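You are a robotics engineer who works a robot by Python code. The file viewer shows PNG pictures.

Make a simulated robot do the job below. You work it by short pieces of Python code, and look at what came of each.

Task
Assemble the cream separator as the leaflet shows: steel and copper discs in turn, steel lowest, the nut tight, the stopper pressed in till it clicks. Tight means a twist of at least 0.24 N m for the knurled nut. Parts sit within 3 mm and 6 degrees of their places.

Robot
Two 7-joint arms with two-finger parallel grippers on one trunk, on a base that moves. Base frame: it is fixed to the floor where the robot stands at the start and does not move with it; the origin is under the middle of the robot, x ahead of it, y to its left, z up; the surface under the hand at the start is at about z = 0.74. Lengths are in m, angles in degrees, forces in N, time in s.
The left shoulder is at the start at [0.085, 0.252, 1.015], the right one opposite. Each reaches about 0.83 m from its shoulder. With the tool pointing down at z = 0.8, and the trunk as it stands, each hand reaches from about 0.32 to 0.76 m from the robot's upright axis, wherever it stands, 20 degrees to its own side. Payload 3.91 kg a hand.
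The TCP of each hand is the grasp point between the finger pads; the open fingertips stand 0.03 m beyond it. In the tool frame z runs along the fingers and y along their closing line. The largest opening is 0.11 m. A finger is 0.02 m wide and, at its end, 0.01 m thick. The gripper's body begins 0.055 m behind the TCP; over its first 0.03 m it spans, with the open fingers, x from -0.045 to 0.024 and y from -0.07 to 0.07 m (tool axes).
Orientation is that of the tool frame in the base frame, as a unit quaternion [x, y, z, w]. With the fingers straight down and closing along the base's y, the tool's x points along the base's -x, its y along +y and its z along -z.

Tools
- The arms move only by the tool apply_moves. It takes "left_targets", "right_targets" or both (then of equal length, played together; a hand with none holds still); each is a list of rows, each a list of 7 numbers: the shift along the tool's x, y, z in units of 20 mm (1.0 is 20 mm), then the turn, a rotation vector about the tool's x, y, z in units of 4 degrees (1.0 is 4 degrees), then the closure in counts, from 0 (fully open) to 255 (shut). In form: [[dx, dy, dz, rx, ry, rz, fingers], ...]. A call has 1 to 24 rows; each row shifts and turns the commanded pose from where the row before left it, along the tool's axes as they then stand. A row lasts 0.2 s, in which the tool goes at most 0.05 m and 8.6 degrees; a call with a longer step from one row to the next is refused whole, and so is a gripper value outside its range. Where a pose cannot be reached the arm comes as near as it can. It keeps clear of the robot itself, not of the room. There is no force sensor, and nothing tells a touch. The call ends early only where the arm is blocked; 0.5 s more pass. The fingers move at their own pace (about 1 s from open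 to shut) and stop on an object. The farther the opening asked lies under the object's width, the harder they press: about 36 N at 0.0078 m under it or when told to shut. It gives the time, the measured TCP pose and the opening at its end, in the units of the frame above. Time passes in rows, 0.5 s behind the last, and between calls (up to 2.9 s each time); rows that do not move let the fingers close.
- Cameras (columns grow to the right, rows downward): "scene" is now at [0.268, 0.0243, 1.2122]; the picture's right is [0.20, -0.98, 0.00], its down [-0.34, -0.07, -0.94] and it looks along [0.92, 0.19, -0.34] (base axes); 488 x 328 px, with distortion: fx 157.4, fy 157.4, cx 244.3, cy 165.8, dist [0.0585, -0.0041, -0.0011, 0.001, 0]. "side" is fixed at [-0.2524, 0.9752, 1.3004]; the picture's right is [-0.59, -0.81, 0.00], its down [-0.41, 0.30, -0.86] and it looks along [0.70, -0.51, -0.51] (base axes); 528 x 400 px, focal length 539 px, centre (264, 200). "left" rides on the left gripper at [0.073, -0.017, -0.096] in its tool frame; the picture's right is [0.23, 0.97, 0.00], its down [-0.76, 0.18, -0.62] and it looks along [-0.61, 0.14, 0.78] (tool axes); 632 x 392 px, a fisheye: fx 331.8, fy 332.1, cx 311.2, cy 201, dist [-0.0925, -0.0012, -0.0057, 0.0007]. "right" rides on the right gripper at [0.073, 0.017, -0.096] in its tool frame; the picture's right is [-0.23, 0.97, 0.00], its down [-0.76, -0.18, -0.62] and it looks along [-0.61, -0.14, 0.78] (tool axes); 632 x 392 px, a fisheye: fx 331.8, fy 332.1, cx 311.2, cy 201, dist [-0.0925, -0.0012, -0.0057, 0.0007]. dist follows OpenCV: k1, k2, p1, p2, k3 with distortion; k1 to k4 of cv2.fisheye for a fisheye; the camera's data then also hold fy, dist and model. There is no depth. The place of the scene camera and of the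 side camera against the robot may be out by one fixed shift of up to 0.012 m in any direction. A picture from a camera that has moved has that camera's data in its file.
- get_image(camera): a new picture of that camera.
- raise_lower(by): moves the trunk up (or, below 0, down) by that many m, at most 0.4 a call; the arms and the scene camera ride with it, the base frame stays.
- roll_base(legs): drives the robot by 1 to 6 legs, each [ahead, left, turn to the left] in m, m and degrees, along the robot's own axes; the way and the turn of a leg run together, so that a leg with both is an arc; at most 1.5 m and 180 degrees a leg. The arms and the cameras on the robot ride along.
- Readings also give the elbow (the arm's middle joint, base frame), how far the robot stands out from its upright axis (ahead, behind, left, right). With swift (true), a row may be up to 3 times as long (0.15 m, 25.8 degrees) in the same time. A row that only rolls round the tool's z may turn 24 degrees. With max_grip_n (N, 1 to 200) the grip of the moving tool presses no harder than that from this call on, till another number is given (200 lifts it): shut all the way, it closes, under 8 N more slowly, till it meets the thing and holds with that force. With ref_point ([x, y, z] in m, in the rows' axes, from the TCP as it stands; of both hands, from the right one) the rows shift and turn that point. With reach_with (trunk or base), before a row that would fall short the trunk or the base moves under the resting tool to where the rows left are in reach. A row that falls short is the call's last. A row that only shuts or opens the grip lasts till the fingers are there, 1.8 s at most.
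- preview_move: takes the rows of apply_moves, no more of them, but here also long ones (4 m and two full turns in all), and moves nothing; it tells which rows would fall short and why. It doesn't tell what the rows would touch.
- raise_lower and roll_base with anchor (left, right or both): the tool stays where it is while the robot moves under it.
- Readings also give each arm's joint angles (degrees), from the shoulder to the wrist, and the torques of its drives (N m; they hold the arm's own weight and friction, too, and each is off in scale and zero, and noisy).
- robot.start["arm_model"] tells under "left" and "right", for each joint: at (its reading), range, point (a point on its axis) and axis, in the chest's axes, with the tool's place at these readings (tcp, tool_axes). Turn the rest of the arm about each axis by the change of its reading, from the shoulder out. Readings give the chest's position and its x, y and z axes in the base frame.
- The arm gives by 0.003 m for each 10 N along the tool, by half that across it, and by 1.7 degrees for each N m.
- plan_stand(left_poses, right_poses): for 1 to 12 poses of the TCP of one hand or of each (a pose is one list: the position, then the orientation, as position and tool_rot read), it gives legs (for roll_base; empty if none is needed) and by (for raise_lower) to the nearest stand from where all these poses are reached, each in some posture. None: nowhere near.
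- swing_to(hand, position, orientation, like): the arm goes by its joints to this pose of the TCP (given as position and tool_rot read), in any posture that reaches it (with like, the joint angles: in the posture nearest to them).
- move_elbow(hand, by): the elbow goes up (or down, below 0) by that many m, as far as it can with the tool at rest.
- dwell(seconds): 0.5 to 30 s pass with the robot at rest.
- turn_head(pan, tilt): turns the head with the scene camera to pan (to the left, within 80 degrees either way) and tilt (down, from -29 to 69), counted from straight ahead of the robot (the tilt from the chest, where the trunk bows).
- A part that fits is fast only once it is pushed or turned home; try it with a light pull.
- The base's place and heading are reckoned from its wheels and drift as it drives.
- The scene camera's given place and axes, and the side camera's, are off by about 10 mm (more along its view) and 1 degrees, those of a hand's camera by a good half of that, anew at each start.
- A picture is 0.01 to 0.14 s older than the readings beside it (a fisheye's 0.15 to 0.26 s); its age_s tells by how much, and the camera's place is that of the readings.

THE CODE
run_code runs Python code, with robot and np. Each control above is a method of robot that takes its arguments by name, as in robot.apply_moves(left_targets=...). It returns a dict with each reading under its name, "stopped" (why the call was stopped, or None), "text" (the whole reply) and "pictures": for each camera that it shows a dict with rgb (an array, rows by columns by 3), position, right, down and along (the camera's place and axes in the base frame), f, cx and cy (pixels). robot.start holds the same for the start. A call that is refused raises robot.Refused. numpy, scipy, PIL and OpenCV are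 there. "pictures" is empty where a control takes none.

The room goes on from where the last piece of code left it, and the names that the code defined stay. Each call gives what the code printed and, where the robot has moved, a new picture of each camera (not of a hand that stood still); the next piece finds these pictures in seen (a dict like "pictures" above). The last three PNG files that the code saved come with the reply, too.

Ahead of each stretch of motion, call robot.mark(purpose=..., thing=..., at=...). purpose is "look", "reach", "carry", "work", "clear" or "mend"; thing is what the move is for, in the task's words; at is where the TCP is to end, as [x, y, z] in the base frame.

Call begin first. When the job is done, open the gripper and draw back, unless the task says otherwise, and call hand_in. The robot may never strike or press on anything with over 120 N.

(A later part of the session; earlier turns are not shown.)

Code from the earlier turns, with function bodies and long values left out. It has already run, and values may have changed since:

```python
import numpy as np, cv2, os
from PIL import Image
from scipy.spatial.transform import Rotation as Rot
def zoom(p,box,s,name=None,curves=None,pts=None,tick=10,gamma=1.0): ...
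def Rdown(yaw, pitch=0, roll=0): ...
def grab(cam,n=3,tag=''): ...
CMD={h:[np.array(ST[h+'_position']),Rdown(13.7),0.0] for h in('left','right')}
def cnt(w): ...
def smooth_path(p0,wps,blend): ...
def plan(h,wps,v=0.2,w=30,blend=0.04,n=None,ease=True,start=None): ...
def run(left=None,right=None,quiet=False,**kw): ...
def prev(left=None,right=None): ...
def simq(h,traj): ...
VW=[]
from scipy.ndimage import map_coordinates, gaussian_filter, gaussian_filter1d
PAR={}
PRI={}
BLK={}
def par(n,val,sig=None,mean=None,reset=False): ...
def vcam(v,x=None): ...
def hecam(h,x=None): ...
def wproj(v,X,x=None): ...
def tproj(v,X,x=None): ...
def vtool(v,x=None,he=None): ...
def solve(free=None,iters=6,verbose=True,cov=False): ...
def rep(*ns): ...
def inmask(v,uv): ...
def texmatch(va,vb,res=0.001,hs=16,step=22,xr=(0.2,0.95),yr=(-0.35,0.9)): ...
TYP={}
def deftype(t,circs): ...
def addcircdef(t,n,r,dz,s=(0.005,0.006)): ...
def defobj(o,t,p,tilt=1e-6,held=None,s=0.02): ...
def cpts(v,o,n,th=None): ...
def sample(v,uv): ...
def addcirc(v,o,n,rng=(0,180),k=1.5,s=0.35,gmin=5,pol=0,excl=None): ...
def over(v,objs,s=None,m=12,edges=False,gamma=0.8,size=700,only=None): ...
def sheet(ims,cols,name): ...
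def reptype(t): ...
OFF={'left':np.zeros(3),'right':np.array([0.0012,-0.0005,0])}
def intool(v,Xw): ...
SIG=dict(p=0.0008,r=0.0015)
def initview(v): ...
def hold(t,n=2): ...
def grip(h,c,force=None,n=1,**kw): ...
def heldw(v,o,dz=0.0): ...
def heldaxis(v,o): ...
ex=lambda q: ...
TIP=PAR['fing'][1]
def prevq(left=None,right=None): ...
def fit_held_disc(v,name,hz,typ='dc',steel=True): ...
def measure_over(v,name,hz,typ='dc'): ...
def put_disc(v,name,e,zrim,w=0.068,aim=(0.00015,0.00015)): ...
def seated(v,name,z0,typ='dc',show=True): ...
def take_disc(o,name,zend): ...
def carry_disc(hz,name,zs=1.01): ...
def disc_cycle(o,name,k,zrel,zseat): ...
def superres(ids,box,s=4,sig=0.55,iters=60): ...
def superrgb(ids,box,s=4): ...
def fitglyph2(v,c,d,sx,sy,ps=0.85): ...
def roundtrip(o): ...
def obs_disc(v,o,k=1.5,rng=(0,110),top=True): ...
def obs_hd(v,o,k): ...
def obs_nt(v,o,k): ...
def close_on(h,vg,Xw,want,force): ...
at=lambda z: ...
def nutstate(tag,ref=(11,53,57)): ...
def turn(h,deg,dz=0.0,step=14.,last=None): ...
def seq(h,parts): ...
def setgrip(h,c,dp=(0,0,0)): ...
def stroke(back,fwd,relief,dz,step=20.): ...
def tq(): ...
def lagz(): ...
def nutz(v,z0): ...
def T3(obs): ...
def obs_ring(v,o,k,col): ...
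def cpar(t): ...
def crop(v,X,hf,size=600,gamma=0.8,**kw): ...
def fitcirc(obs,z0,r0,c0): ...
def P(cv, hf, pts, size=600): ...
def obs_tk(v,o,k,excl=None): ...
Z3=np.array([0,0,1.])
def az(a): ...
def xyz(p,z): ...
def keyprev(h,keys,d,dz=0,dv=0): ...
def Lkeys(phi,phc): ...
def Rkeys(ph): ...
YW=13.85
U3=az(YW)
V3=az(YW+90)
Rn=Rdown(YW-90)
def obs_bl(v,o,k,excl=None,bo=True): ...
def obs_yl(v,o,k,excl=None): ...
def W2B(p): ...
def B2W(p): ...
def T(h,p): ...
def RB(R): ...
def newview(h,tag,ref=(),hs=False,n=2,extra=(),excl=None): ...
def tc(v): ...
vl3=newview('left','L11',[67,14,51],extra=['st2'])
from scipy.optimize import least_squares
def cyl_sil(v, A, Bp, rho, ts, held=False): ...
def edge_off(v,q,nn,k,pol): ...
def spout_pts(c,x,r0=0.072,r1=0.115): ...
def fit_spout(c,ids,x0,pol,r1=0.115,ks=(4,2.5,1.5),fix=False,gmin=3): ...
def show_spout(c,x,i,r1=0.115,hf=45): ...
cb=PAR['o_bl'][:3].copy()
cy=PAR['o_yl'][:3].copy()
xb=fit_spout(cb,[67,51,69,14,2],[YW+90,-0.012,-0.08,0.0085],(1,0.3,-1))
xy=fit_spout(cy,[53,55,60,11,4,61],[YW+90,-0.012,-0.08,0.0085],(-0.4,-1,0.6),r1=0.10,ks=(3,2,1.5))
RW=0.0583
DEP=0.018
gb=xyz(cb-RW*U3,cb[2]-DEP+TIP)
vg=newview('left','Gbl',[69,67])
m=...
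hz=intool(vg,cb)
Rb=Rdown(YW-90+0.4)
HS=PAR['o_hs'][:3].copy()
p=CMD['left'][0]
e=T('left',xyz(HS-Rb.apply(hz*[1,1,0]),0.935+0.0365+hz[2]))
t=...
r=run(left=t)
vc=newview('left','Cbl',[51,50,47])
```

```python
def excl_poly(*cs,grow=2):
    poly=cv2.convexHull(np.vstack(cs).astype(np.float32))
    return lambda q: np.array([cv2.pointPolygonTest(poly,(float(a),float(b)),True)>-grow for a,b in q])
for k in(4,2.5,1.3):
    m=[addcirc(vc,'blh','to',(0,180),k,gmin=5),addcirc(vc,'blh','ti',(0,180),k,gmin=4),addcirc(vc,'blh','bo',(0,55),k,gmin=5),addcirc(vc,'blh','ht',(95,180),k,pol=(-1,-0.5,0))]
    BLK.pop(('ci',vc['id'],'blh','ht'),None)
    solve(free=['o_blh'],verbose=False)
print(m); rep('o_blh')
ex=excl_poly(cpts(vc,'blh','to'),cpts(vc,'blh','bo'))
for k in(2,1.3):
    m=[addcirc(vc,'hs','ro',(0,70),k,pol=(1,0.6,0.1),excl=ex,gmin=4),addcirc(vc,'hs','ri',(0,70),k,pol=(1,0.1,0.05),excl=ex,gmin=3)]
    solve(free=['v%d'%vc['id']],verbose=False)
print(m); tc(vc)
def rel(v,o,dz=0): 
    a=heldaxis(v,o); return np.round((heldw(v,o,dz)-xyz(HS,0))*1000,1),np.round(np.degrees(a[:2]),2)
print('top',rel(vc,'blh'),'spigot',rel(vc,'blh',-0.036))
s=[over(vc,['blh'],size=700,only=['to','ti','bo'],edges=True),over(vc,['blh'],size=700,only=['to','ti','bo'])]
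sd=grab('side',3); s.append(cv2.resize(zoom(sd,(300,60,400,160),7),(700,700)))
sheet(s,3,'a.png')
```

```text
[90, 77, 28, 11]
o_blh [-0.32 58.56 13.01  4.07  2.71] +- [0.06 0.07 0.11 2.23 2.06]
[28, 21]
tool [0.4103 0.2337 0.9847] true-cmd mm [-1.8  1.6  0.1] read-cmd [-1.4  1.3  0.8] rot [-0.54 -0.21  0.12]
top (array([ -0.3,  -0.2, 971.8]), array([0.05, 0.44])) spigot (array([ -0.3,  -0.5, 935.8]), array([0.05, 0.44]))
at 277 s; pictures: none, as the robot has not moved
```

```python
sheet(s,3,'d.png'); print([a.shape for a in s])
```

```text
[(700, 700, 3), (700, 700, 3), (700, 700, 3)]
at 277 s; pictures: none, as the robot has not moved
```

```python
import os
print(os.getcwd(),[(f,os.path.getsize(f)) for f in os.listdir('.') if f.endswith('.png')][:20])
sheet([cv2.resize(a,(600,600),interpolation=cv2.INTER_AREA) for a in s],3,'a.png')
```

```text
/workdir/runs/start0 [('a.png', 878648), ('c.png', 1451466), ('d.png', 878648), ('b.png', 890006)]
at 277 s; pictures: a.png
```

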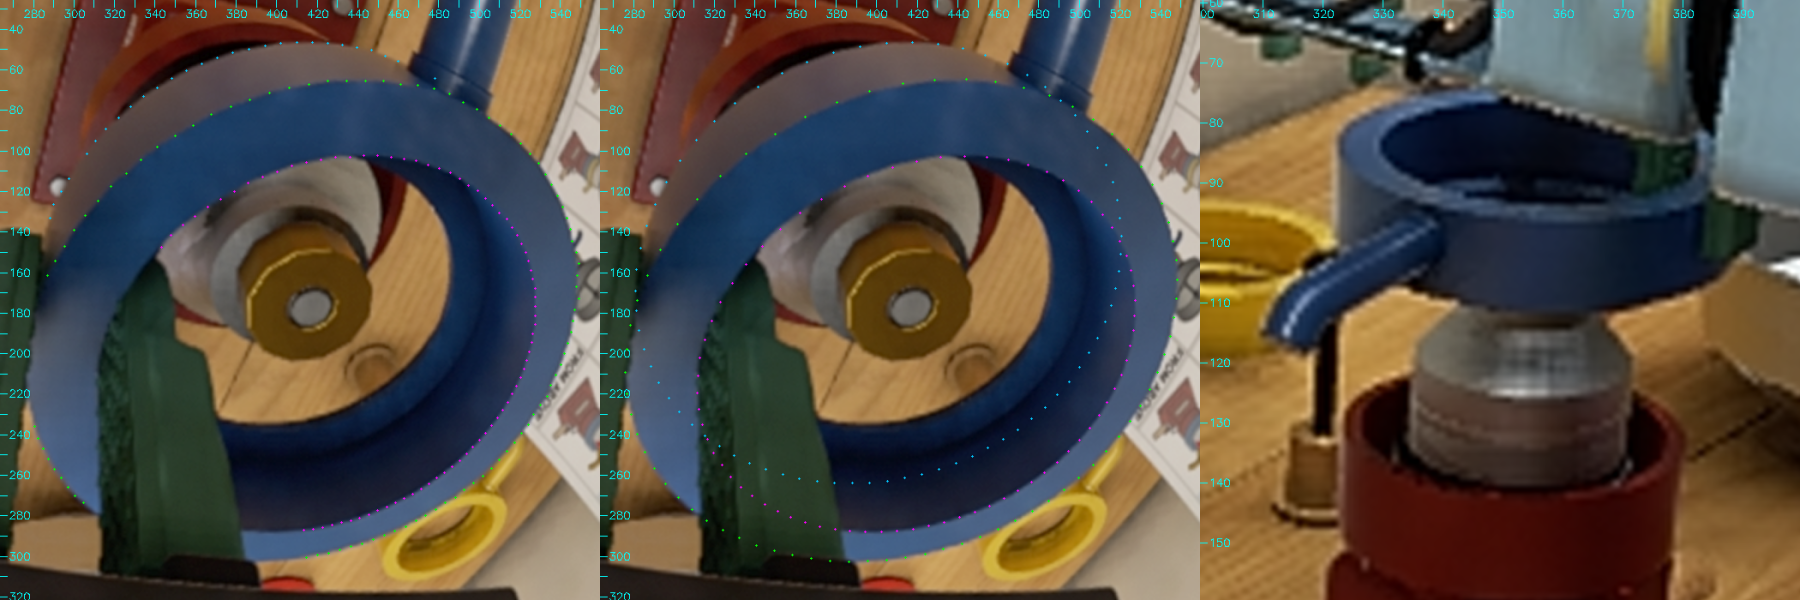

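```python
def place_target(h,v,o,Xw,dyaw=0.,dz=0.,level=False):
    """command pose that puts the held part's point (dz on its axis) at Xw"""
    p,R=vtool(v); X=heldw(v,o,dz); Q=Rot.from_euler('z',dyaw,degrees=True)
    if level:
        a=heldaxis(v,o); Q=Q*Rot.from_rotvec(np.cross(a,Z3))
    pn=np.asarray(Xw)+Q.apply(p-X)
    return v['cmd']+(W2B(pn)-W2B(p)),Q*v['cmdR']
e,Re=place_target('left',vc,'blh',xyz(HS,0.8744-0.0003),dyaw=0.7,dz=-0.030)
print(e-CMD['left'][0])
robot.mark(purpose='carry',thing='blue spout ring',at=[float(a) for a in e])
t=hold(plan('left',[(e+[0,0,0.04],Re),(e+[0,0,0.012],),(e,)],v=[0.07,0.06,0.025],blend=0.002),2)
r=run(left=t); assert not r['stopped']
vp=newview('left','Pbl',[72,50,47]); TYP['blp']='bl'
defobj('blp','bl',PAR['o_blh'][:3],tilt=0.05,held='left',s=0.003)
for k in(3,2,1.3):
    m=[addcirc(vp,'blp','to',(0,180),k,gmin=5),addcirc(vp,'blp','ti',(0,180),k,gmin=4),addcirc(vp,'blp','bo',(0,55),k,gmin=5)]
    solve(free=['o_blp'],verbose=False)
print(m); rep('o_blh','o_blp'); print('top',rel(vp,'blp'))
sd=grab('side',3)
sheet([over(vp,['blp'],size=600,only=['to','ti','bo']),over(vp,['hds'],size=600,m=40),cv2.resize(zoom(sd,(300,80,400,180),6),(600,600))],3,'a.png')
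```

```text
[ 0.0005 -0.0002 -0.0677]
left cmd [0.4135 0.2326 0.9169] read-cmd mm [-1.   0.8  1.6] rot [ 0.13 -0.39 -0.24] w 0.0145 
    q [114.4, 12.2, -92.4, 123.6, 85.9, -89.1, 22.6] tau [15.06, -0.9, 8.02, 0.28, -0.11, -0.14, -0.06]
t 279.4 rows 10 chest [0.1541, 0.1752, 1.1411]
view 73 Pbl
matches [24, 13, 13] tool [0.4108 0.2332 0.9169] true-cmd mm [-1.8  1.4  0. ] read-cmd [-1.1  0.9  1.7] rot [ 0.   -0.21 -0.08]
[75, 60, 27]
o_blh [-0.32 58.56 13.01  4.07  2.71] +- [0.06 0.07 0.11 2.23 2.06]
o_blp [-0.34 58.56 13.04  3.44  3.55] +- [0.05 0.06 0.11 1.97 2.22]
top (array([  0.1,  -0.1, 904.1]), array([ 0.03, -0.15]))
at 279 s; pictures: scene, left, side, a.png
```

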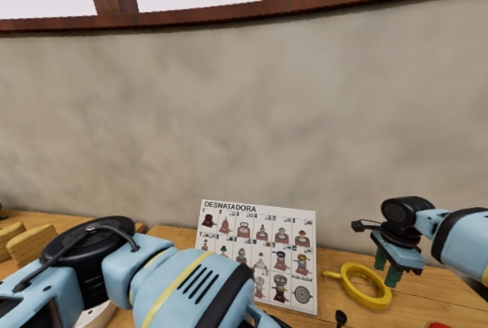

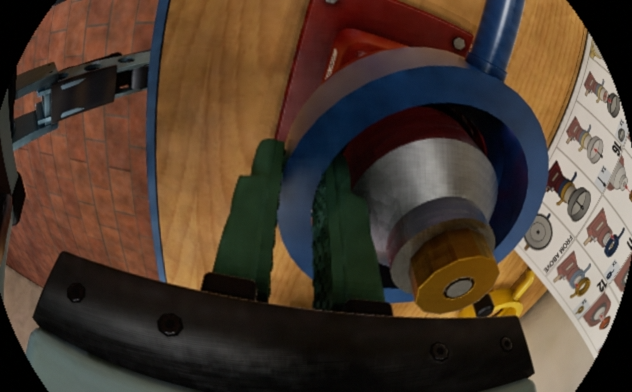

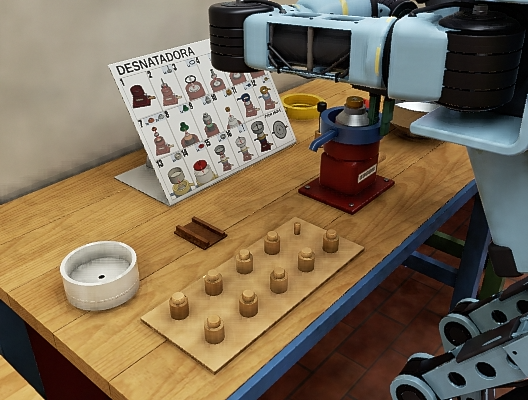

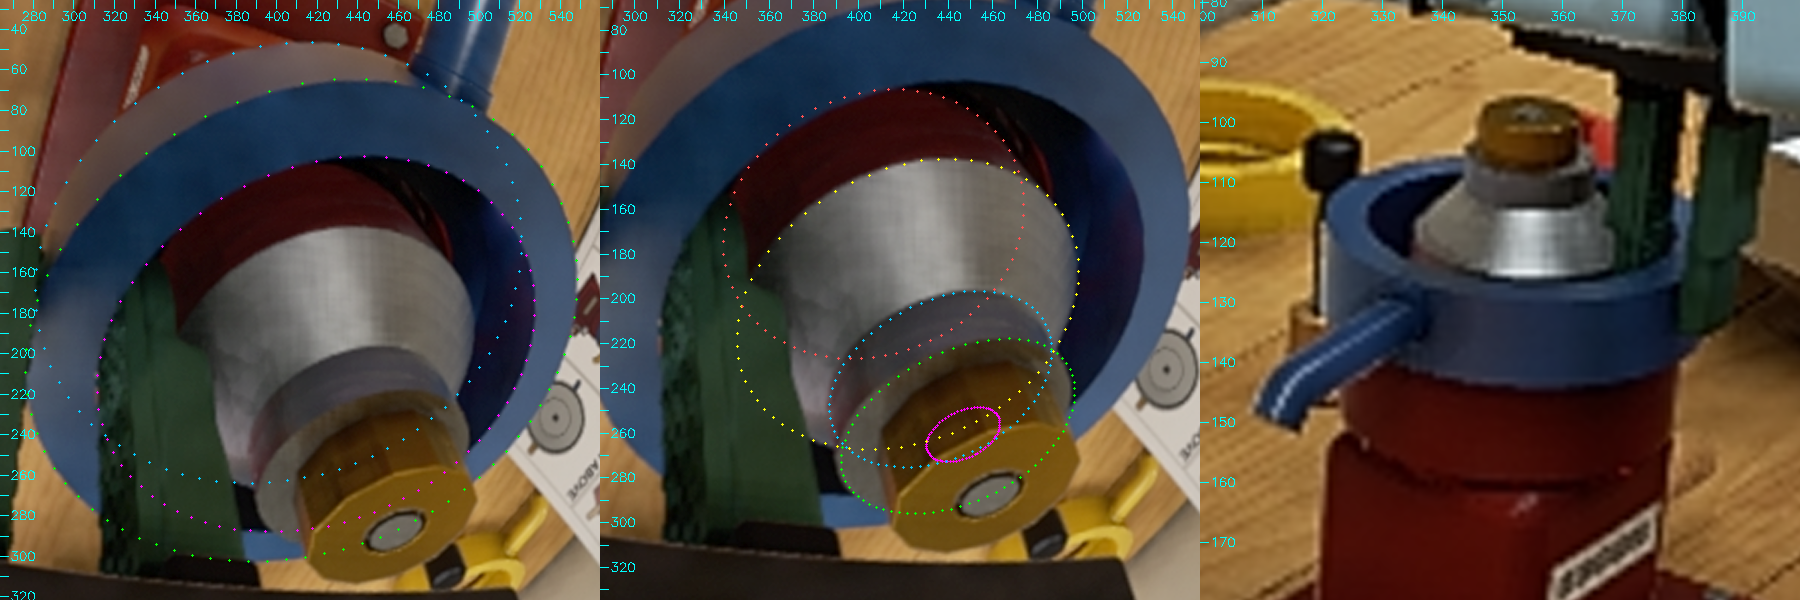

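```python
xy2=fit_spout(cy,[53,55,60,11,4,61,72,73],xy,(-0.4,-1,0.6),r1=0.10,ks=(2.5,1.5))
p,R,_=CMD['left']; p1=p-0.0007*U3
robot.mark(purpose='clear',thing='blue spout ring',at=[float(a) for a in xyz(p1,1.0)])
st=[p1,R,cnt(0.0195)]
t=[tuple(st)]*3+plan('left',[(p1+[0,0,0.025],),(xyz(p1,1.0),)],v=[0.06,0.14],blend=0.002,start=st)
r=run(left=t); assert not r['stopped']
cc=PAR['o_cp'][:3].copy(); RC=0.05435
gc=xyz(cc-RC*U3,cc[2]-0.020+TIP); gy=xyz(cy-RW*U3,cy[2]-0.019+TIP)
robot.mark(purpose='reach',thing='yellow spout ring (right hand), white cup (left hand)',at=[float(a) for a in gy])
tl=plan('left',[(xyz(p1+0.17*V3,1.0),RB(Rn),cnt(0.03)),(T('left',xyz(gc,0.895)),RB(Rn),cnt(0.03))],v=0.22,blend=0.08)
e=T('right',gy)
tr=hold(plan('right',[(e+[0,0,0.05],RB(Rn)),(e,)],v=[0.12,0.07],blend=0.002),2)
prevq(left=tl); prevq(right=tr)
r=run(left=hold(tl,2),right=tr); assert not r['stopped']
vgy=newview('right','Gyl',[70,68])
for k in(3,1.5):
    m=obs_yl(vgy,'yl',k); solve(free=['v%d'%vgy['id']],verbose=False)
print(m); tc(vgy); print('centre in tool',intool(vgy,cy)*1000)
sd=grab('side',3)
sheet([over(vgy,['yl'],size=600,only=['to','ti']),cv2.resize(zoom(sd,(300,80,400,180),6),(600,600)),cv2.resize(show_spout(cy,xy2,72,0.10,30),(600,600))],3,'a.png')
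```

```text
spout [96.39   -0.0104 -0.1215  0.0073] rms 0.23 n 123
left cmd [0.4128 0.2324 1.    ] read-cmd mm [-1.6  2.   1. ] rot [ 0.2  -0.3  -0.24] w 0.0193 
    q [121.8, 11.9, -83.1, 122.9, 98.0, -94.2, 22.7] tau [14.7, 0.72, 7.7, -0.85, 0.0, -0.03, -0.06]
t 281.9 rows 9 chest [0.1524, 0.1753, 1.1422]
left cmd [0.3957 0.7884 0.8947] read-cmd mm [-0.8  3.5  1.8] rot [-0.37 -0.29 -0.12] w 0.0304 
    q [100.3, 85.0, -79.6, 97.8, 87.9, -83.6, -77.0] tau [10.1, 4.17, 8.69, 0.95, -0.05, -0.03, 0.03]
right cmd [0.8193 0.0339 0.7873] read-cmd mm [-0.1  0.9  1.3] rot [-0.18  0.14 -0.12] w 0.0368 
    q [102.1, 24.5, -88.3, 43.1, 83.7, -77.0, 109.1] tau [20.56, 0.79, 5.67, 0.22, 0.03, 0.1, -0.08]
t 285.5 rows 17 chest [0.1521, 0.1759, 1.1415]
view 74 Gyl
matches [25, 15] tool [0.8178 0.0339 0.7881] true-cmd mm [-0.3  1.3  0.8] read-cmd [0.5 0.2 1.4] rot [-0.22  0.04 -0.13]
[72, 95]
tool [0.8178 0.0338 0.788 ] true-cmd mm [-0.3  1.3  0.7] read-cmd [0.5 0.2 1.4] rot [-0.21  0.08 -0.15]
centre in tool [ 0.3188 58.3295 11.4653]
at 286 s; pictures: scene, right, left, side, a.png
```

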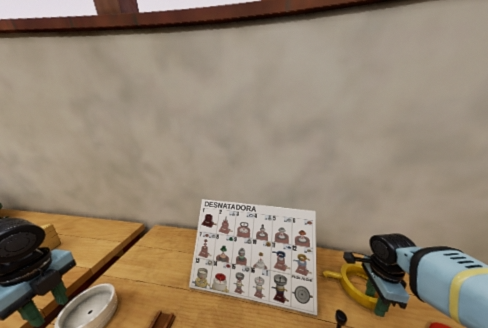

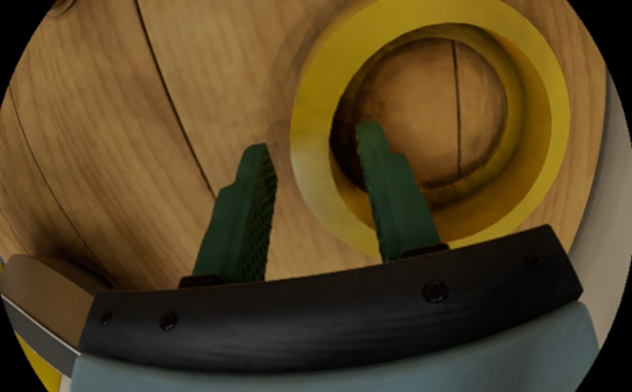

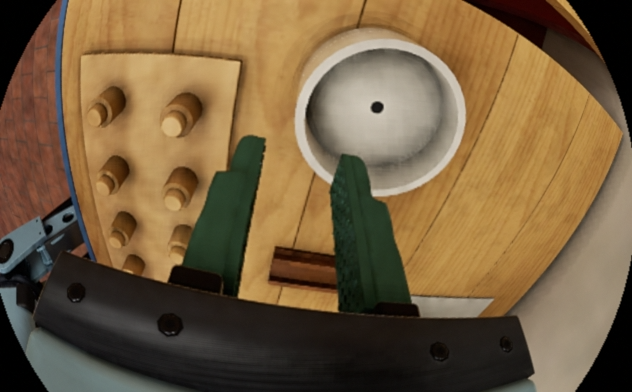

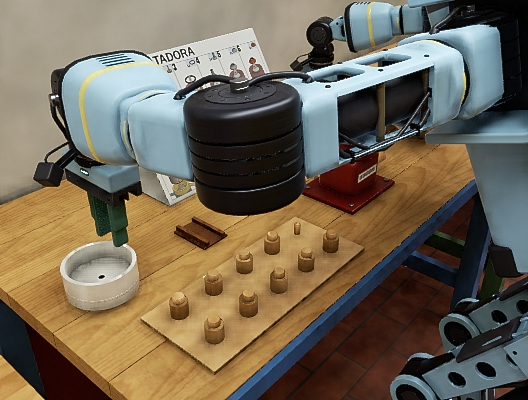

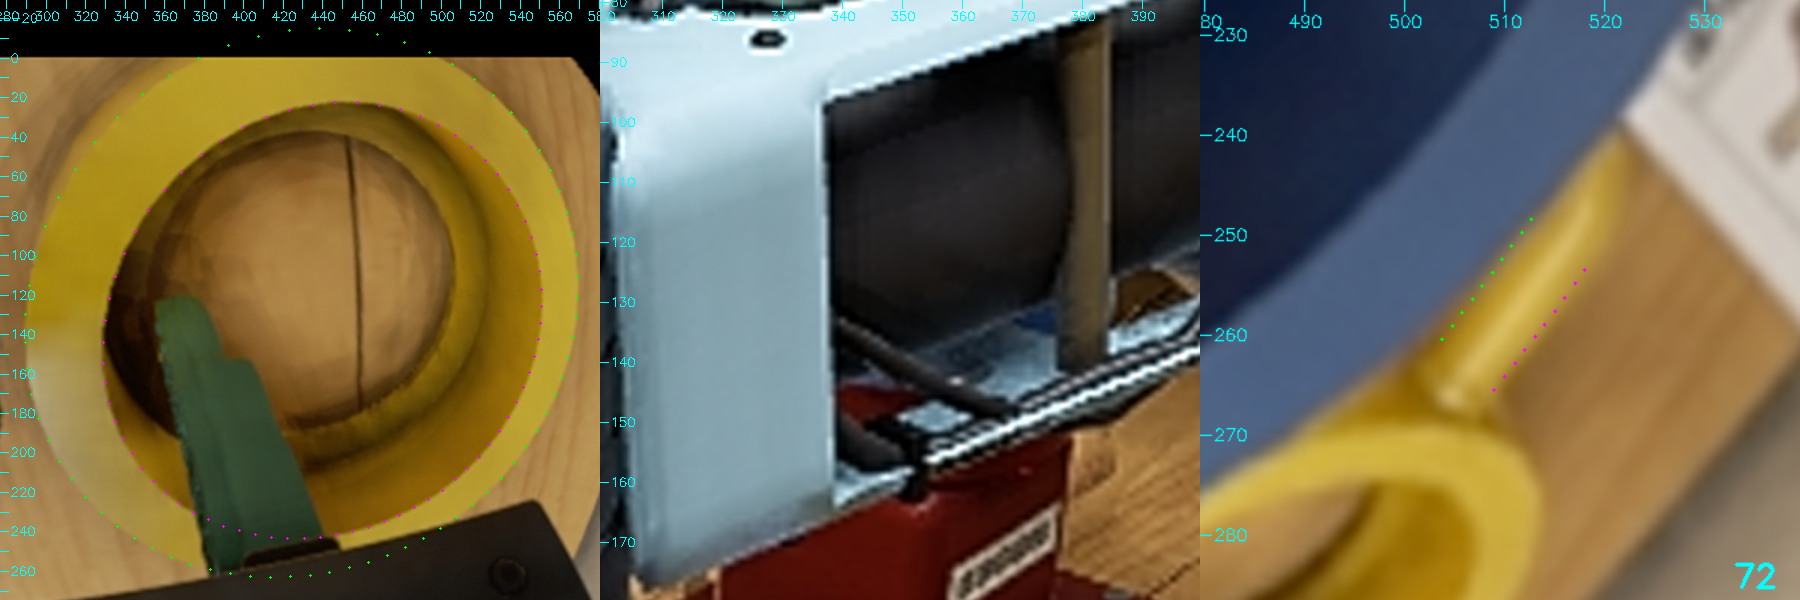

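```python
hzy=intool(vgy,cy); p0,R0,_=CMD['right']; c0=p0+R0.apply(hzy)
def uv(p): d=np.asarray(p)-HS; return np.array([d@U3,d@V3,np.asarray(p)[2]])
def W(u,v,z): return xyz(HS+u*U3+v*V3,z)
ce=T('right',xyz(HS,0.947+0.0365))
pts_,s_,ks_=smooth_path(c0,[c0+[0,0,0.075],T('right',W(0.21,-0.27,0.975)),T('right',W(0.045,-0.06,1.008)),xyz(ce,1.008),ce],[0.04,0.08,0.04,0.014])
wt=np.array([0.45,0.8]+[1]*3+[1.25]*12+[1.1,0.95,0.8,0.65,0.5,0.35,0.2]); f=np.cumsum(wt)/wt.sum()
ang=np.cumsum([0,4]+[8.5]*20+[6,3]); print(len(f),len(ang),ang[-1])
ty=[]
for a,b in zip(f,ang):
    c=np.array([np.interp(a*s_[-1],s_,pts_[:,k]) for k in range(3)]); R=Rot.from_euler('z',b,degrees=True)*R0; ty.append((c-R.apply(hzy),R,255.))
    print(np.round(uv(c),3),'tcp',np.round(uv(ty[-1][0]),3),'tip',np.round(uv(c+0.125*az(96.4+b)-[0,0,0.035]),3),b)
print(np.round(np.linalg.norm(np.diff([p0]+[a[0] for a in ty],axis=0),axis=1),3))
prev(right=ty); print(simq('right',ty)[::3])
```

```text
24 24 183.0
[ 0.349 -0.292  0.787] tcp [ 0.29  -0.292  0.799] tip [ 0.365 -0.168  0.752] 0.0
[ 0.349 -0.292  0.808] tcp [ 0.291 -0.296  0.819] tip [ 0.356 -0.167  0.773] 4.0
[ 0.346 -0.291  0.833] tcp [ 0.289 -0.304  0.845] tip [ 0.335 -0.167  0.798] 12.5
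[ 0.336 -0.29   0.857] tcp [ 0.282 -0.311  0.868] tip [ 0.307 -0.168  0.822] 21.0
[ 0.32  -0.287  0.876] tcp [ 0.27  -0.316  0.888] tip [ 0.273 -0.171  0.841] 29.5
[ 0.297 -0.284  0.898] tcp [ 0.251 -0.32   0.909] tip [ 0.233 -0.176  0.863] 38.0
[ 0.273 -0.28   0.919] tcp [ 0.233 -0.323  0.93 ] tip [ 0.194 -0.183  0.884] 46.5
[ 0.249 -0.274  0.939] tcp [ 0.216 -0.322  0.951] tip [ 0.157 -0.19   0.904] 55.0
[ 0.225 -0.264  0.957] tcp [ 0.199 -0.316  0.969] tip [ 0.121 -0.194  0.922] 63.5
[ 0.201 -0.248  0.971] tcp [ 0.183 -0.303  0.982] tip [ 0.088 -0.194  0.936] 72.0
[ 0.178 -0.227  0.98 ] tcp [ 0.169 -0.284  0.991] tip [ 0.059 -0.19   0.945] 80.5
[ 0.158 -0.203  0.985] tcp [ 0.157 -0.261  0.997] tip [ 0.034 -0.184  0.95 ] 89.0
[ 0.138 -0.178  0.989] tcp [ 0.146 -0.235  1.001] tip [ 0.013 -0.178  0.954] 97.5
[ 0.119 -0.153  0.993] tcp [ 0.135 -0.209  1.005] tip [-0.005 -0.171  0.958] 106.0
[ 0.099 -0.128  0.997] tcp [ 0.124 -0.181  1.009] tip [-0.021 -0.164  0.962] 114.5
[ 0.079 -0.103  1.001] tcp [ 0.111 -0.152  1.012] tip [-0.033 -0.157  0.966] 123.0
[ 0.06  -0.078  1.005] tcp [ 0.099 -0.121  1.016] tip [-0.044 -0.148  0.97 ] 131.5
[ 0.042 -0.056  1.007] tcp [ 0.087 -0.093  1.018] tip [-0.05  -0.14   0.972] 140.0
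[ 0.028 -0.036  1.008] tcp [ 0.078 -0.066  1.019] tip [-0.051 -0.134  0.973] 148.5
[ 0.015 -0.02   1.008] tcp [ 0.069 -0.042  1.019] tip [-0.048 -0.128  0.973] 157.0
[ 0.005 -0.007  1.007] tcp [ 0.062 -0.021  1.018] tip [-0.041 -0.123  0.972] 165.5
[ 0.001 -0.001  0.997] tcp [ 0.059 -0.007  1.009] tip [-0.028 -0.123  0.962] 174.0
[ 0.001 -0.001  0.988] tcp [ 0.059 -0.     1.   ] tip [-0.015 -0.125  0.953] 180.0
[ 0.001 -0.001  0.983] tcp [0.059 0.003 0.995] tip [-0.009 -0.125  0.948] 183.0
[0.012 0.021 0.027 0.026 0.024 0.029 0.028 0.027 0.025 0.025 0.025 0.027 0.028 0.029 0.031 0.032 0.033 0.031 0.028 0.026 0.023 0.018 0.011 0.006]
right 24 every row is in reach
[[103.   25.  -88.   44.   84.  -78.  109.    0.1]
 [109.   32.  -88.   54.   85.  -84.   91.    0. ]
 [114.   44.  -87.   75.   87.  -90.   74.    0. ]
 [118.   49.  -85.   90.   91.  -96.   59.    0. ]
 [120.   46.  -84.  100.   93.  -98.   47.    0. ]
 [121.   37.  -82.  106.   95.  -99.   36.    0. ]
 [121.   25.  -82.  107.   97.  -99.   23.    0. ]
 [120.   16.  -82.  104.   95.  -98.    4.    0. ]]
at 286 s; pictures: scene, side
```

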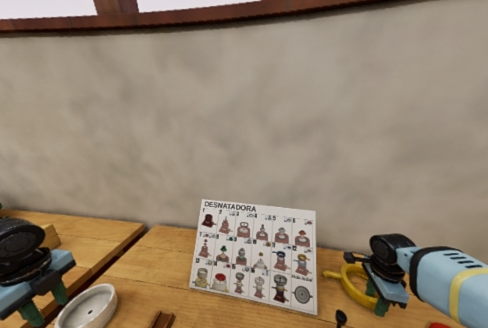

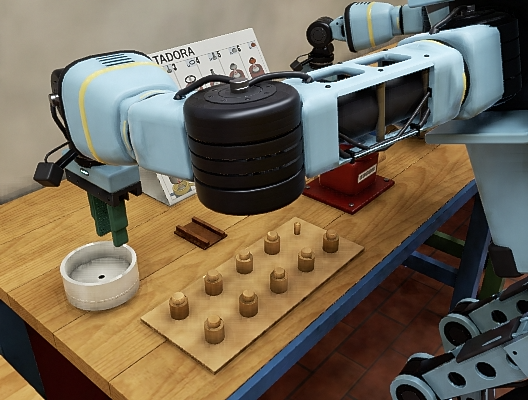

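```python
r=grip('right',255,force=30); print('width',r['right_grip_width'])
assert 0.009<r['right_grip_width']<0.018
robot.mark(purpose='carry',thing='yellow spout ring',at=[float(a) for a in xyz(ty[-1][0],0.9344+hzy[2])])
r=run(right=ty); assert not r['stopped']
```

```text
right cmd [0.8193 0.0339 0.7873] read-cmd mm [-0.2  1.4  1.3] rot [-0.41  0.03 -0.03] w 0.0129 
    q [102.1, 24.4, -88.3, 43.1, 83.7, -77.0, 109.1] tau [20.93, 1.78, 5.54, 0.84, 0.28, 0.17, -0.1]
t 286.9 rows 1 chest [0.1522, 0.176, 1.1415]
width 0.0129
right cmd [0.5243 0.2648 0.9946] read-cmd mm [ 1.5  3.8 -0.8] rot [-0.18  0.14 -0.01] w 0.0129 
    q [119.1, 13.7, -83.6, 102.4, 93.6, -96.6, -4.2] tau [17.02, 0.02, 9.87, -0.55, 0.28, -0.1, -0.09]
t 292.1 rows 24 chest [0.153, 0.174, 1.1423]
at 292 s; pictures: scene, right, side
```

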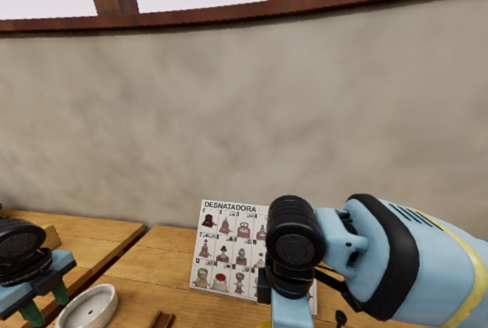

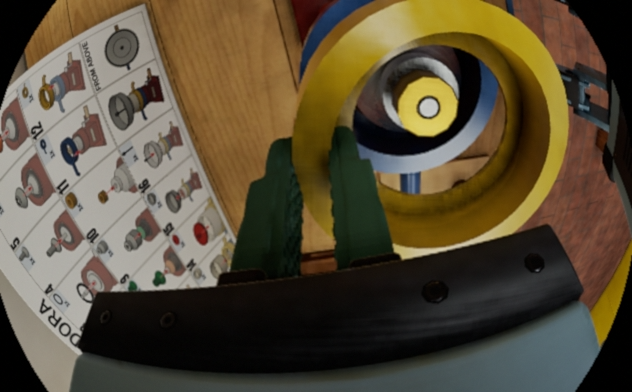

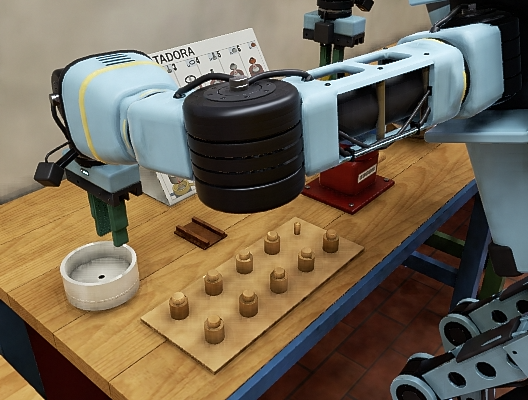

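```python
vcy=newview('right','Cyl',[72,73,55,61,51])
defobj('ylh','yl',hzy,tilt=0.05,held='right',s=0.003); PRI['o_ylh'][1][2]=0.001
for k in(4,2.5,1.3):
    m=[addcirc(vcy,'ylh','to',(0,180),k,gmin=5),addcirc(vcy,'ylh','ti',(0,180),k,gmin=4)]
    solve(free=['o_ylh'],verbose=False)
print(m); rep('o_ylh'); print('top',rel(vcy,'ylh'))
defobj('bls','bl',xyz(HS,0.9044),s=0.003)
sheet([over(vcy,['ylh'],size=800,only=['to','ti']),over(vcy,['bls','hds'],size=800,only=['to','ti','sh','nb'])],2,'a.png')
Image.fromarray(cv2.resize(vcy['rgb'],None,fx=2,fy=2,interpolation=cv2.INTER_CUBIC)).save('b.png')
```

```text
view 75 Cyl
matches [3, 4, 7, 18, 15] tool [0.5256 0.2637 0.9964] true-cmd mm [ 2.1 -0.1  1.8] read-cmd [ 1.5  3.1 -0.5] rot [-0.22  0.06 -0.57]
[46, 33]
o_ylh [  0.03  57.12  11.77 -17.64 -48.08] +- [0.15 0.16 0.16 4.81 4.89]
top (array([  3.3,  -0.4, 984.7]), array([ 1.81, -2.14]))
at 292 s; pictures: a.png, b.png
```

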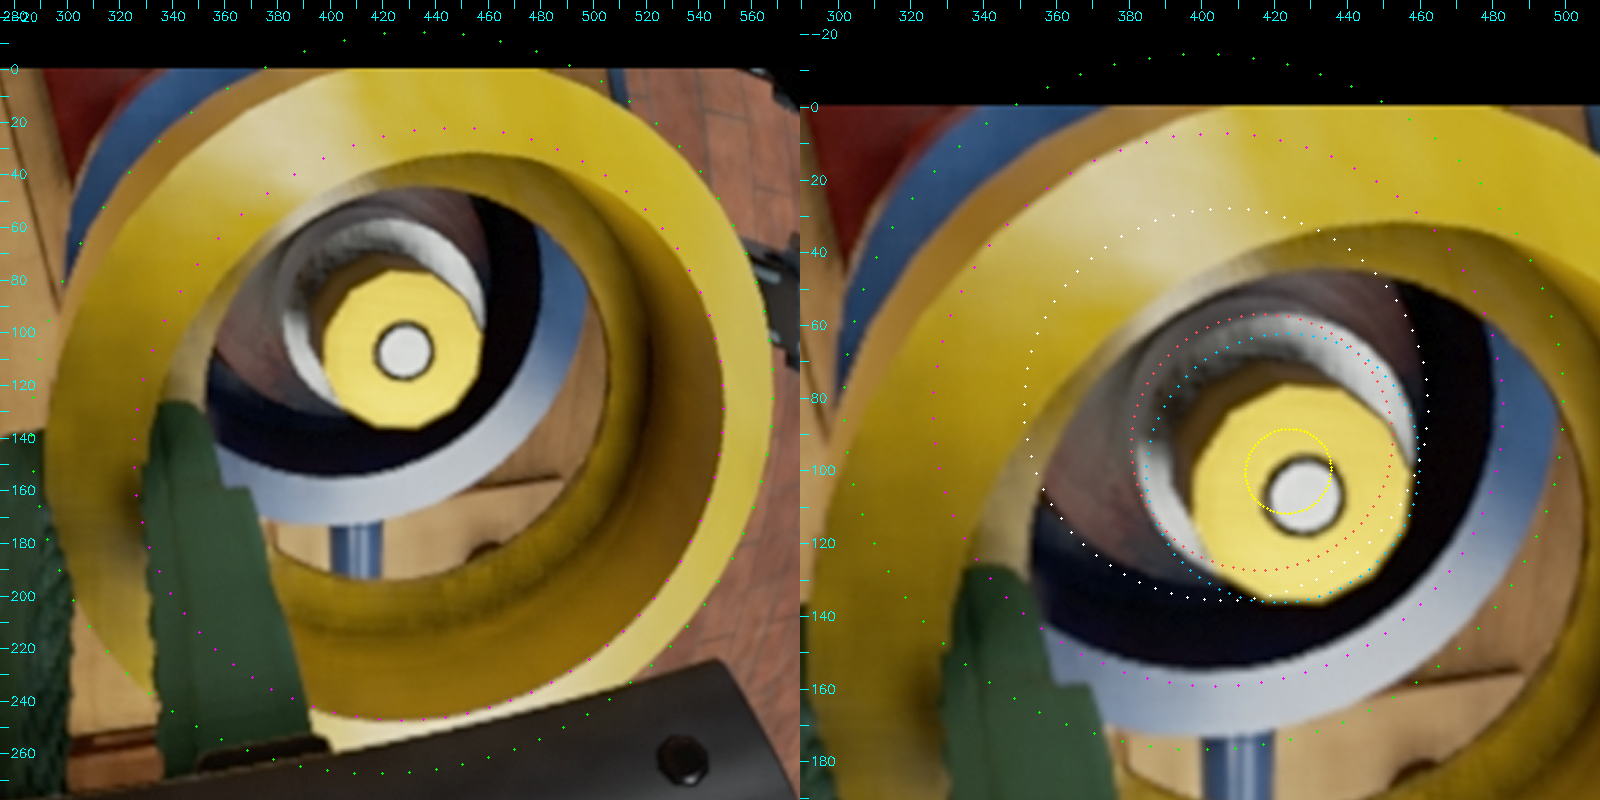

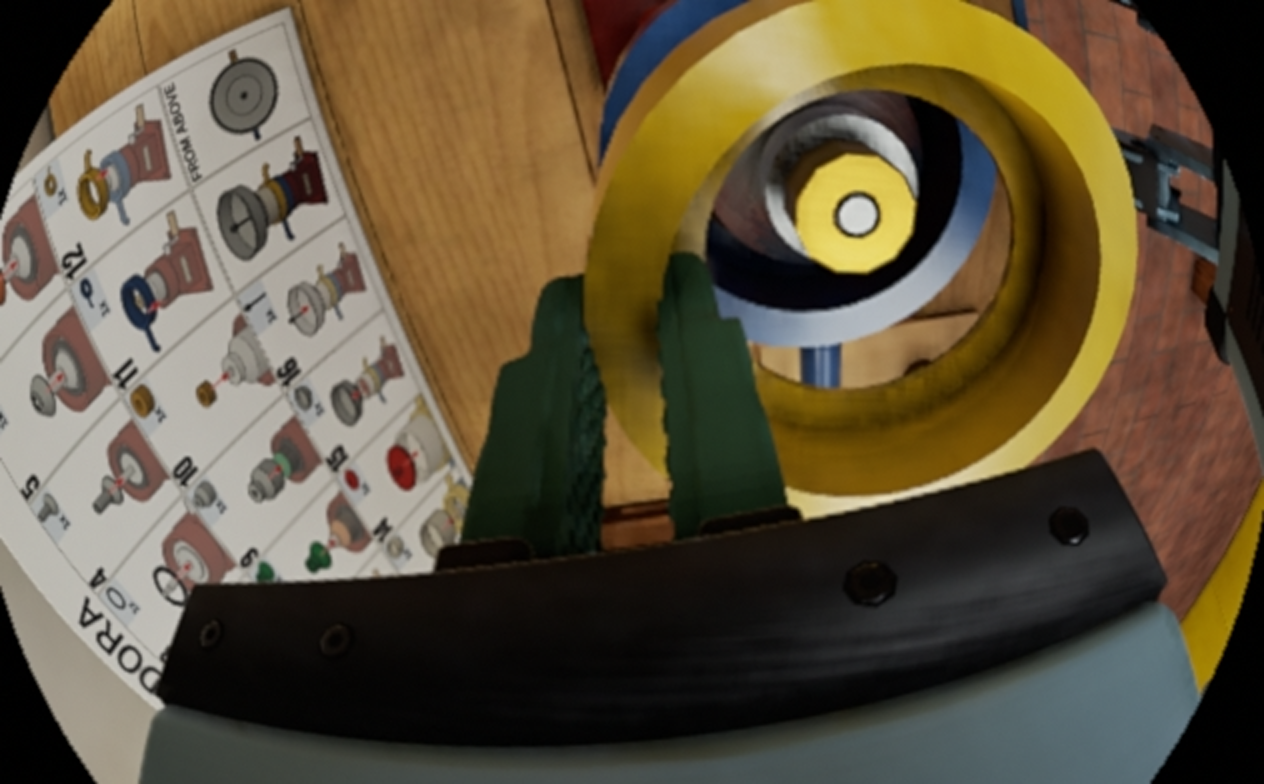

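```python
defobj('ylh','yl',hzy+[-0.003,0,0],tilt=0.05,held='right',s=0.004); PRI['o_ylh'][1][2]=0.001
for k in(7,4,2.5,1.3):
    m=[addcirc(vcy,'ylh','to',(0,180),k,gmin=5),addcirc(vcy,'ylh','ti',(0,180),k,pol=(0.8,1,0.3),gmin=4)]
    solve(free=['o_ylh'],verbose=False)
print(m); rep('o_ylh')
# stud top: triangulated from the two left views, then used here
def blob(v,c,rad):
    x0,y0=int(c[0]),int(c[1]); a=v['rgb'][y0-rad:y0+rad+1,x0-rad:x0+rad+1].astype(float); w=np.clip((a[...,2]/(a[...,0]+1)-0.6)/0.25,0,1)*np.clip((a[...,2]-40)/30,0,1)
    yy,xx=np.mgrid[-rad:rad+1,-rad:rad+1]; w=w*(xx**2+yy**2<=rad**2); return np.array([x0+(w*xx).sum()/w.sum(),y0+(w*yy).sum()/w.sum()])
deftype('su',{'to':(0.0045,0)}); defobj('su','su',xyz(HS,0.945),s=0.002)
for k in(3,1.5):
    m=[addcirc(VW[i],'su','to',(0,180),k,pol=(0,-0.3,-1),gmin=4) for i in(72,73)]; solve(free=['o_su','c_su_to'],verbose=False)
print(m); rep('o_su','c_su_to','o_hds')
for key in [k for k in BLK if k[0]=='tex' and k[2]==75]: BLK.pop(key)
initview(vcy)
hole=lambda v,o,g=4: (lambda q,poly=cpts(v,o,'ht').astype(np.float32): np.array([cv2.pointPolygonTest(poly,(float(a),float(b)),True)<g for a,b in q]))
addcircdef('yl','ht',0.0407,-0.028); addcircdef('yl','bo',0.0659,-0.030)
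PAR['o_bls'][:3]=heldw(vp,'blp'); PAR['o_bls'][2]=0.9044; par('o_bls',PAR['o_bls'],np.array([0.001,0.001,0.0005,1e-6,1e-6]))
for k in(4,2.5,1.3):
    m=[addcirc(vcy,'su','to',(0,180),k,pol=(-1,-1,-1),gmin=4),addcirc(vcy,'bls','ti',(0,180),k,pol=1,excl=hole(vcy,'ylh')),addcirc(vcy,'bls','to',(0,180),k,pol=(0.5,0,-1),excl=hole(vcy,'ylh'))]
    solve(free=['v75','o_bls'],verbose=False)
    m+=[texmatch(VW[a],vcy) for a in(72,73,55,61,51)]
solve(free=['v75','o_bls'],verbose=False)
print(m); tc(vcy); rep('o_bls'); print('top',rel(vcy,'ylh'))
sheet([over(vcy,['ylh'],size=800,only=['to','ti','ht','bo']),over(vcy,['bls','hds','su'],size=800,only=['to','ti','sh','nb'])],2,'a.png')
```

```text
[61, 66]
o_ylh [-3.22 58.32 11.74  0.45  3.1 ] +- [0.06 0.09 0.14 2.75 3.11]
[17, 20]
o_su [467.29 248.13 944.36   0.     0.  ] +- [0.16 0.1  0.14 0.   0.  ]
c_su_to [ 4.87 -0.  ] +- [0.04 0.  ]
o_hds [467.51 246.89 930.42  -3.8    2.83] +- [0.08 0.06 0.12 2.86 3.07]
[18, 44, 34, 3, 4, 7, 18, 15]
tool [0.5239 0.2654 0.9983] true-cmd mm [0.4 1.6 3.8] read-cmd [ 1.5  3.1 -0.5] rot [-0.57 -0.09 -0.93]
o_bls [467.44 247.3  904.88   0.     0.  ] +- [0.28 0.26 0.43 0.   0.  ]
top (array([ -0.5,   4.3, 986.6]), array([-0.16,  0.74]))
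at 292 s; pictures: a.png
```

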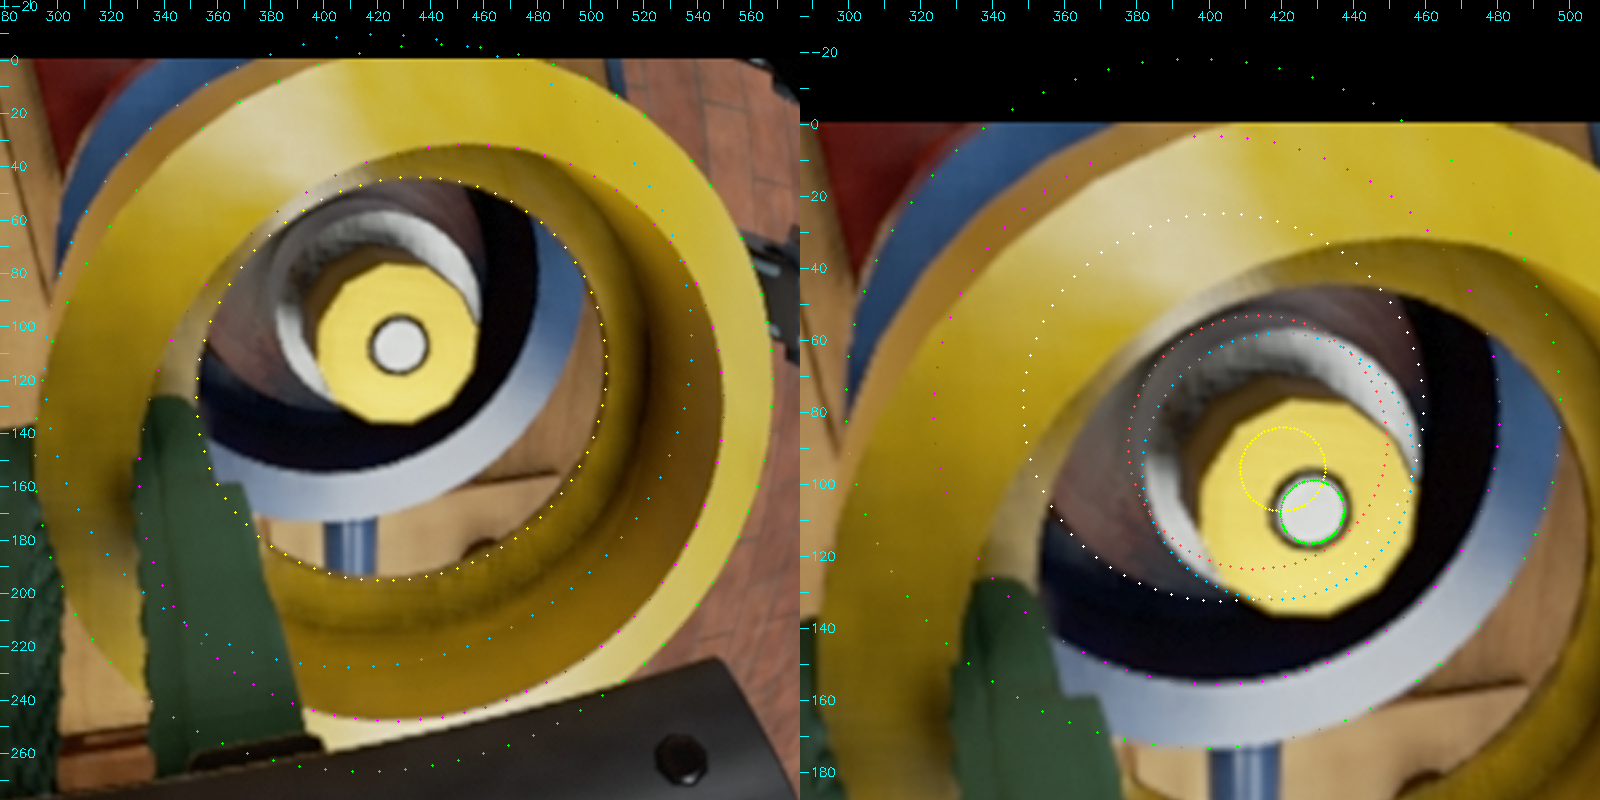

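```python
tx={k:BLK.pop(k) for k in list(BLK) if k[0]=='tex' and k[2]==75}
for k,b in tx.items(): r_=b[1](*[PAR[n] for n in b[0]]); print(k,len(r_),np.round(np.sqrt(np.mean(r_**2)),2))
par('o_bls',np.r_[xyz(heldw(vp,'blp'),0.9044),0,0],np.array([0.001,0.001,0.0004,1e-6,1e-6]),reset=True)
exy=excl_poly(cpts(vcy,'ylh','to'),cpts(vcy,'ylh','bo'),grow=2); hy=hole(vcy,'ylh'); ex=lambda q: exy(q)&hy(q)
for k in(3,2,1.3):
    m=[addcirc(vcy,'su','to',(0,180),k,pol=(-1,-1,-1),gmin=4),addcirc(vcy,'bls','ti',(0,180),k,pol=1,excl=ex),addcirc(vcy,'bls','to',(0,180),k,pol=(0.6,0,-1),excl=ex)]
    solve(free=['v75','o_bls'],verbose=False)
print(m,SIG); tc(vcy); rep('o_bls','v75'); print('top',rel(vcy,'ylh'), 'vs blue',np.round((heldw(vcy,'ylh',-0.033)-PAR['o_bls'][:3])*1000,1))
for k,b in tx.items(): r_=b[1](*[PAR[n] for n in b[0]]); print(k,len(r_),np.round(np.sqrt(np.mean(r_**2)),2))
print([np.round(np.array(a[0]),4) for a in vcy['all']], vcy['tp_read'],vcy['tp_cam'])
sheet([over(vcy,['bls','hds','su'],size=900,only=['to','ti','sh','nb'],gamma=0.6),over(vcy,['bls','su'],size=900,only=['to','ti'],edges=True,gamma=0.6)],2,'a.png')
```

```text
('tex', 73, 75) 8 2.01
('tex', 55, 75) 14 2.52
('tex', 61, 75) 36 1.14
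('tex', 51, 75) 30 1.46
[18, 43, 50] {'p': 0.0009, 'r': 0.0015}
tool [0.5229 0.2668 0.9964] true-cmd mm [-0.5  3.   1.8] read-cmd [ 1.5  3.1 -0.5] rot [-0.29  0.11 -0.01]
o_bls [466.78 247.98 903.93   0.    -0.  ] +- [0.2  0.2  0.35 0.   0.  ]
v75 [ 528.33  196.57 1090.45   -0.28    0.52   -0.1 ] +- [0.27 0.27 0.41 1.47 1.45 1.49]
top (array([ -1.3,   5. , 984.8]), array([0.04, 0.46])) vs blue [-0.7  4.7 47.9]
('tex', 73, 75) 8 10.31
('tex', 55, 75) 14 10.58
('tex', 61, 75) 36 8.39
('tex', 51, 75) 30 8.61
[array([0.5309, 0.1928, 1.0907]), array([0.5309, 0.1928, 1.0907])] [0.5258 0.2686 0.9938] [0.5258 0.267  0.9943]
at 292 s; pictures: a.png
```

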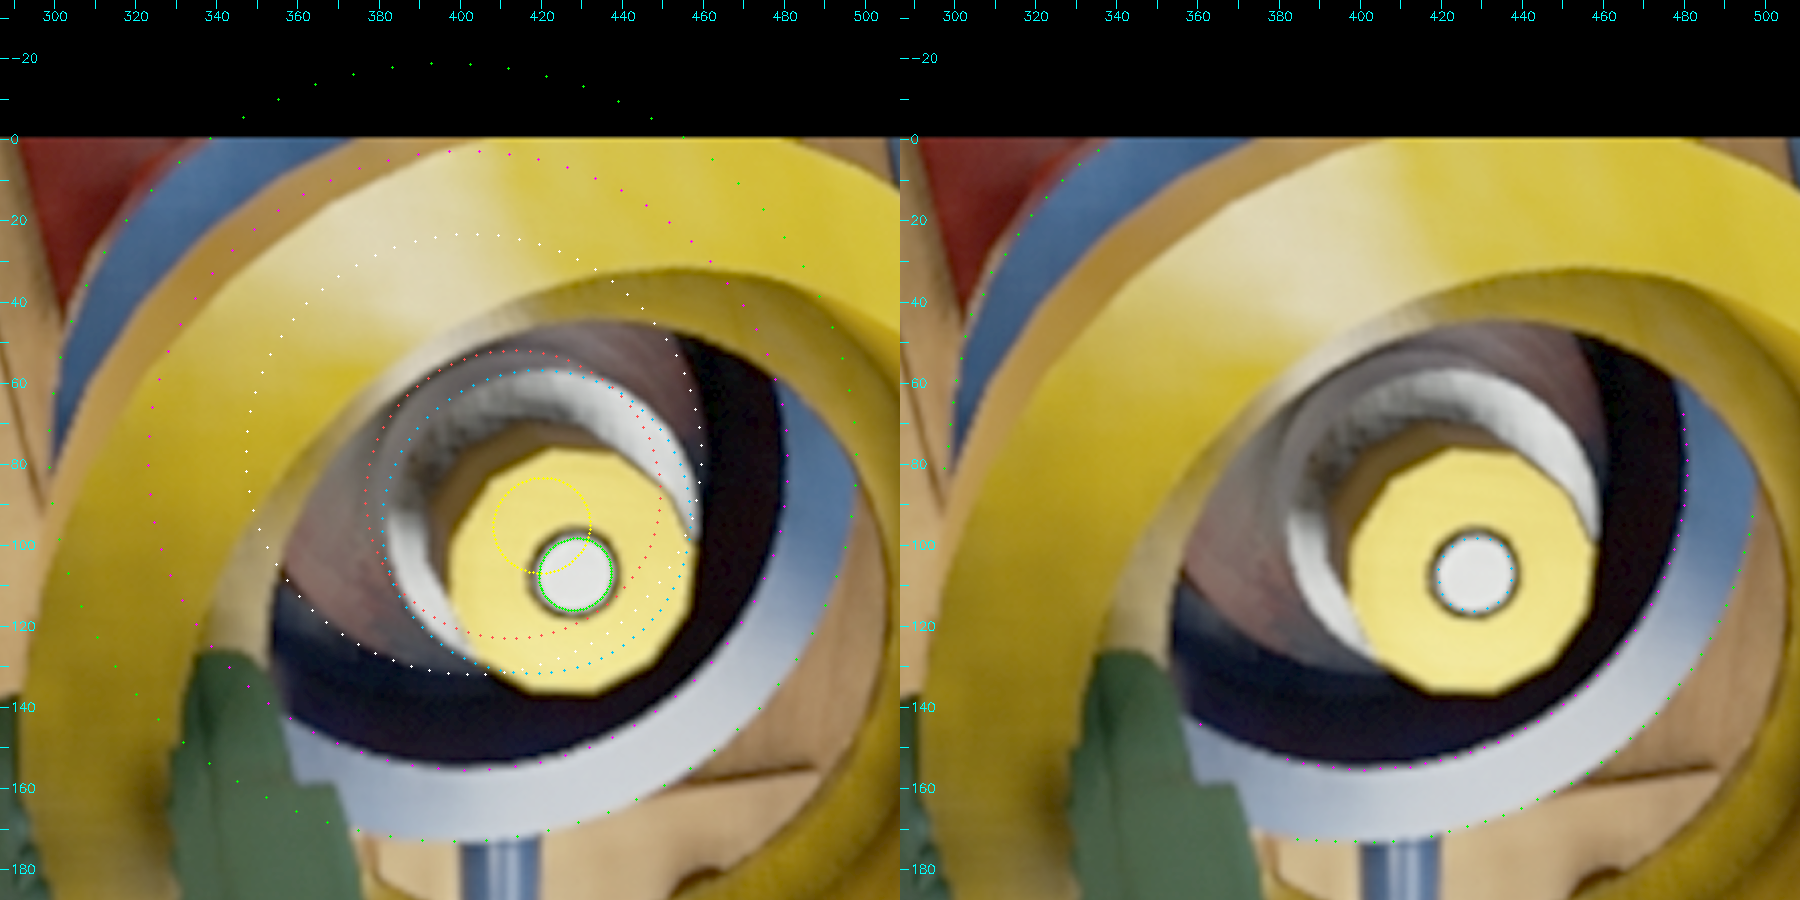

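```python
e,Re=place_target('right',vcy,'ylh',xyz(PAR['o_bls'][:3]+[0,-0.0002,0],0.9044+0.0105),dyaw=8.3,dz=-0.030)
print(e-CMD['right'][0])
robot.mark(purpose='carry',thing='yellow spout ring',at=[float(a) for a in e-[0,0,0.0105]])
t=hold(plan('right',[(e+[0,0,0.018],Re),(e,)],v=[0.05,0.045],w=16,blend=0.006),2)
r=run(right=t); assert not r['stopped']
vpy=newview('right','Pyl',[])
for k in(4,2.5,1.3):
    m=[addcirc(vpy,'su','to',(0,180),k,pol=(-1,-1,-1),gmin=4)]; solve(free=['v%d'%vpy['id']],verbose=False)
tc(vpy); print('top',rel(vpy,'ylh'))
sheet([over(vpy,['ylh'],size=900,only=['to','ti','ht','bo']),over(vpy,['bls','hds','su'],size=900,only=['to','ti','sh','nb'],gamma=0.6)],2,'a.png')
```

```text
[-0.002   0.0031 -0.0399]
right cmd [0.5223 0.2679 0.9546] read-cmd mm [-0.2  3.5 -0. ] rot [-0.22 -0.13 -0.07] w 0.0129 
    q [116.4, 13.5, -87.0, 103.0, 89.8, -93.2, -11.8] tau [16.84, 0.42, 9.81, 0.88, 0.11, 0.04, -0.11]
t 293.7 rows 8 chest [0.1527, 0.1747, 1.1416]
view 76 Pyl
matches [] tool [0.5213 0.2702 0.9549] true-cmd mm [-0.2  3.3  0.2] read-cmd [-0.2  3.3  0.2] rot [-0.23 -0.17 -0.08]
tool [0.5198 0.2703 0.954 ] true-cmd mm [-1.7  3.4 -0.6] read-cmd [-0.2  3.3  0.2] rot [-0.24 -0.18 -0.09]
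top (array([ -1.8,   0.5, 942.2]), array([-0.28,  0.39]))
at 294 s; pictures: scene, right, side, a.png
```

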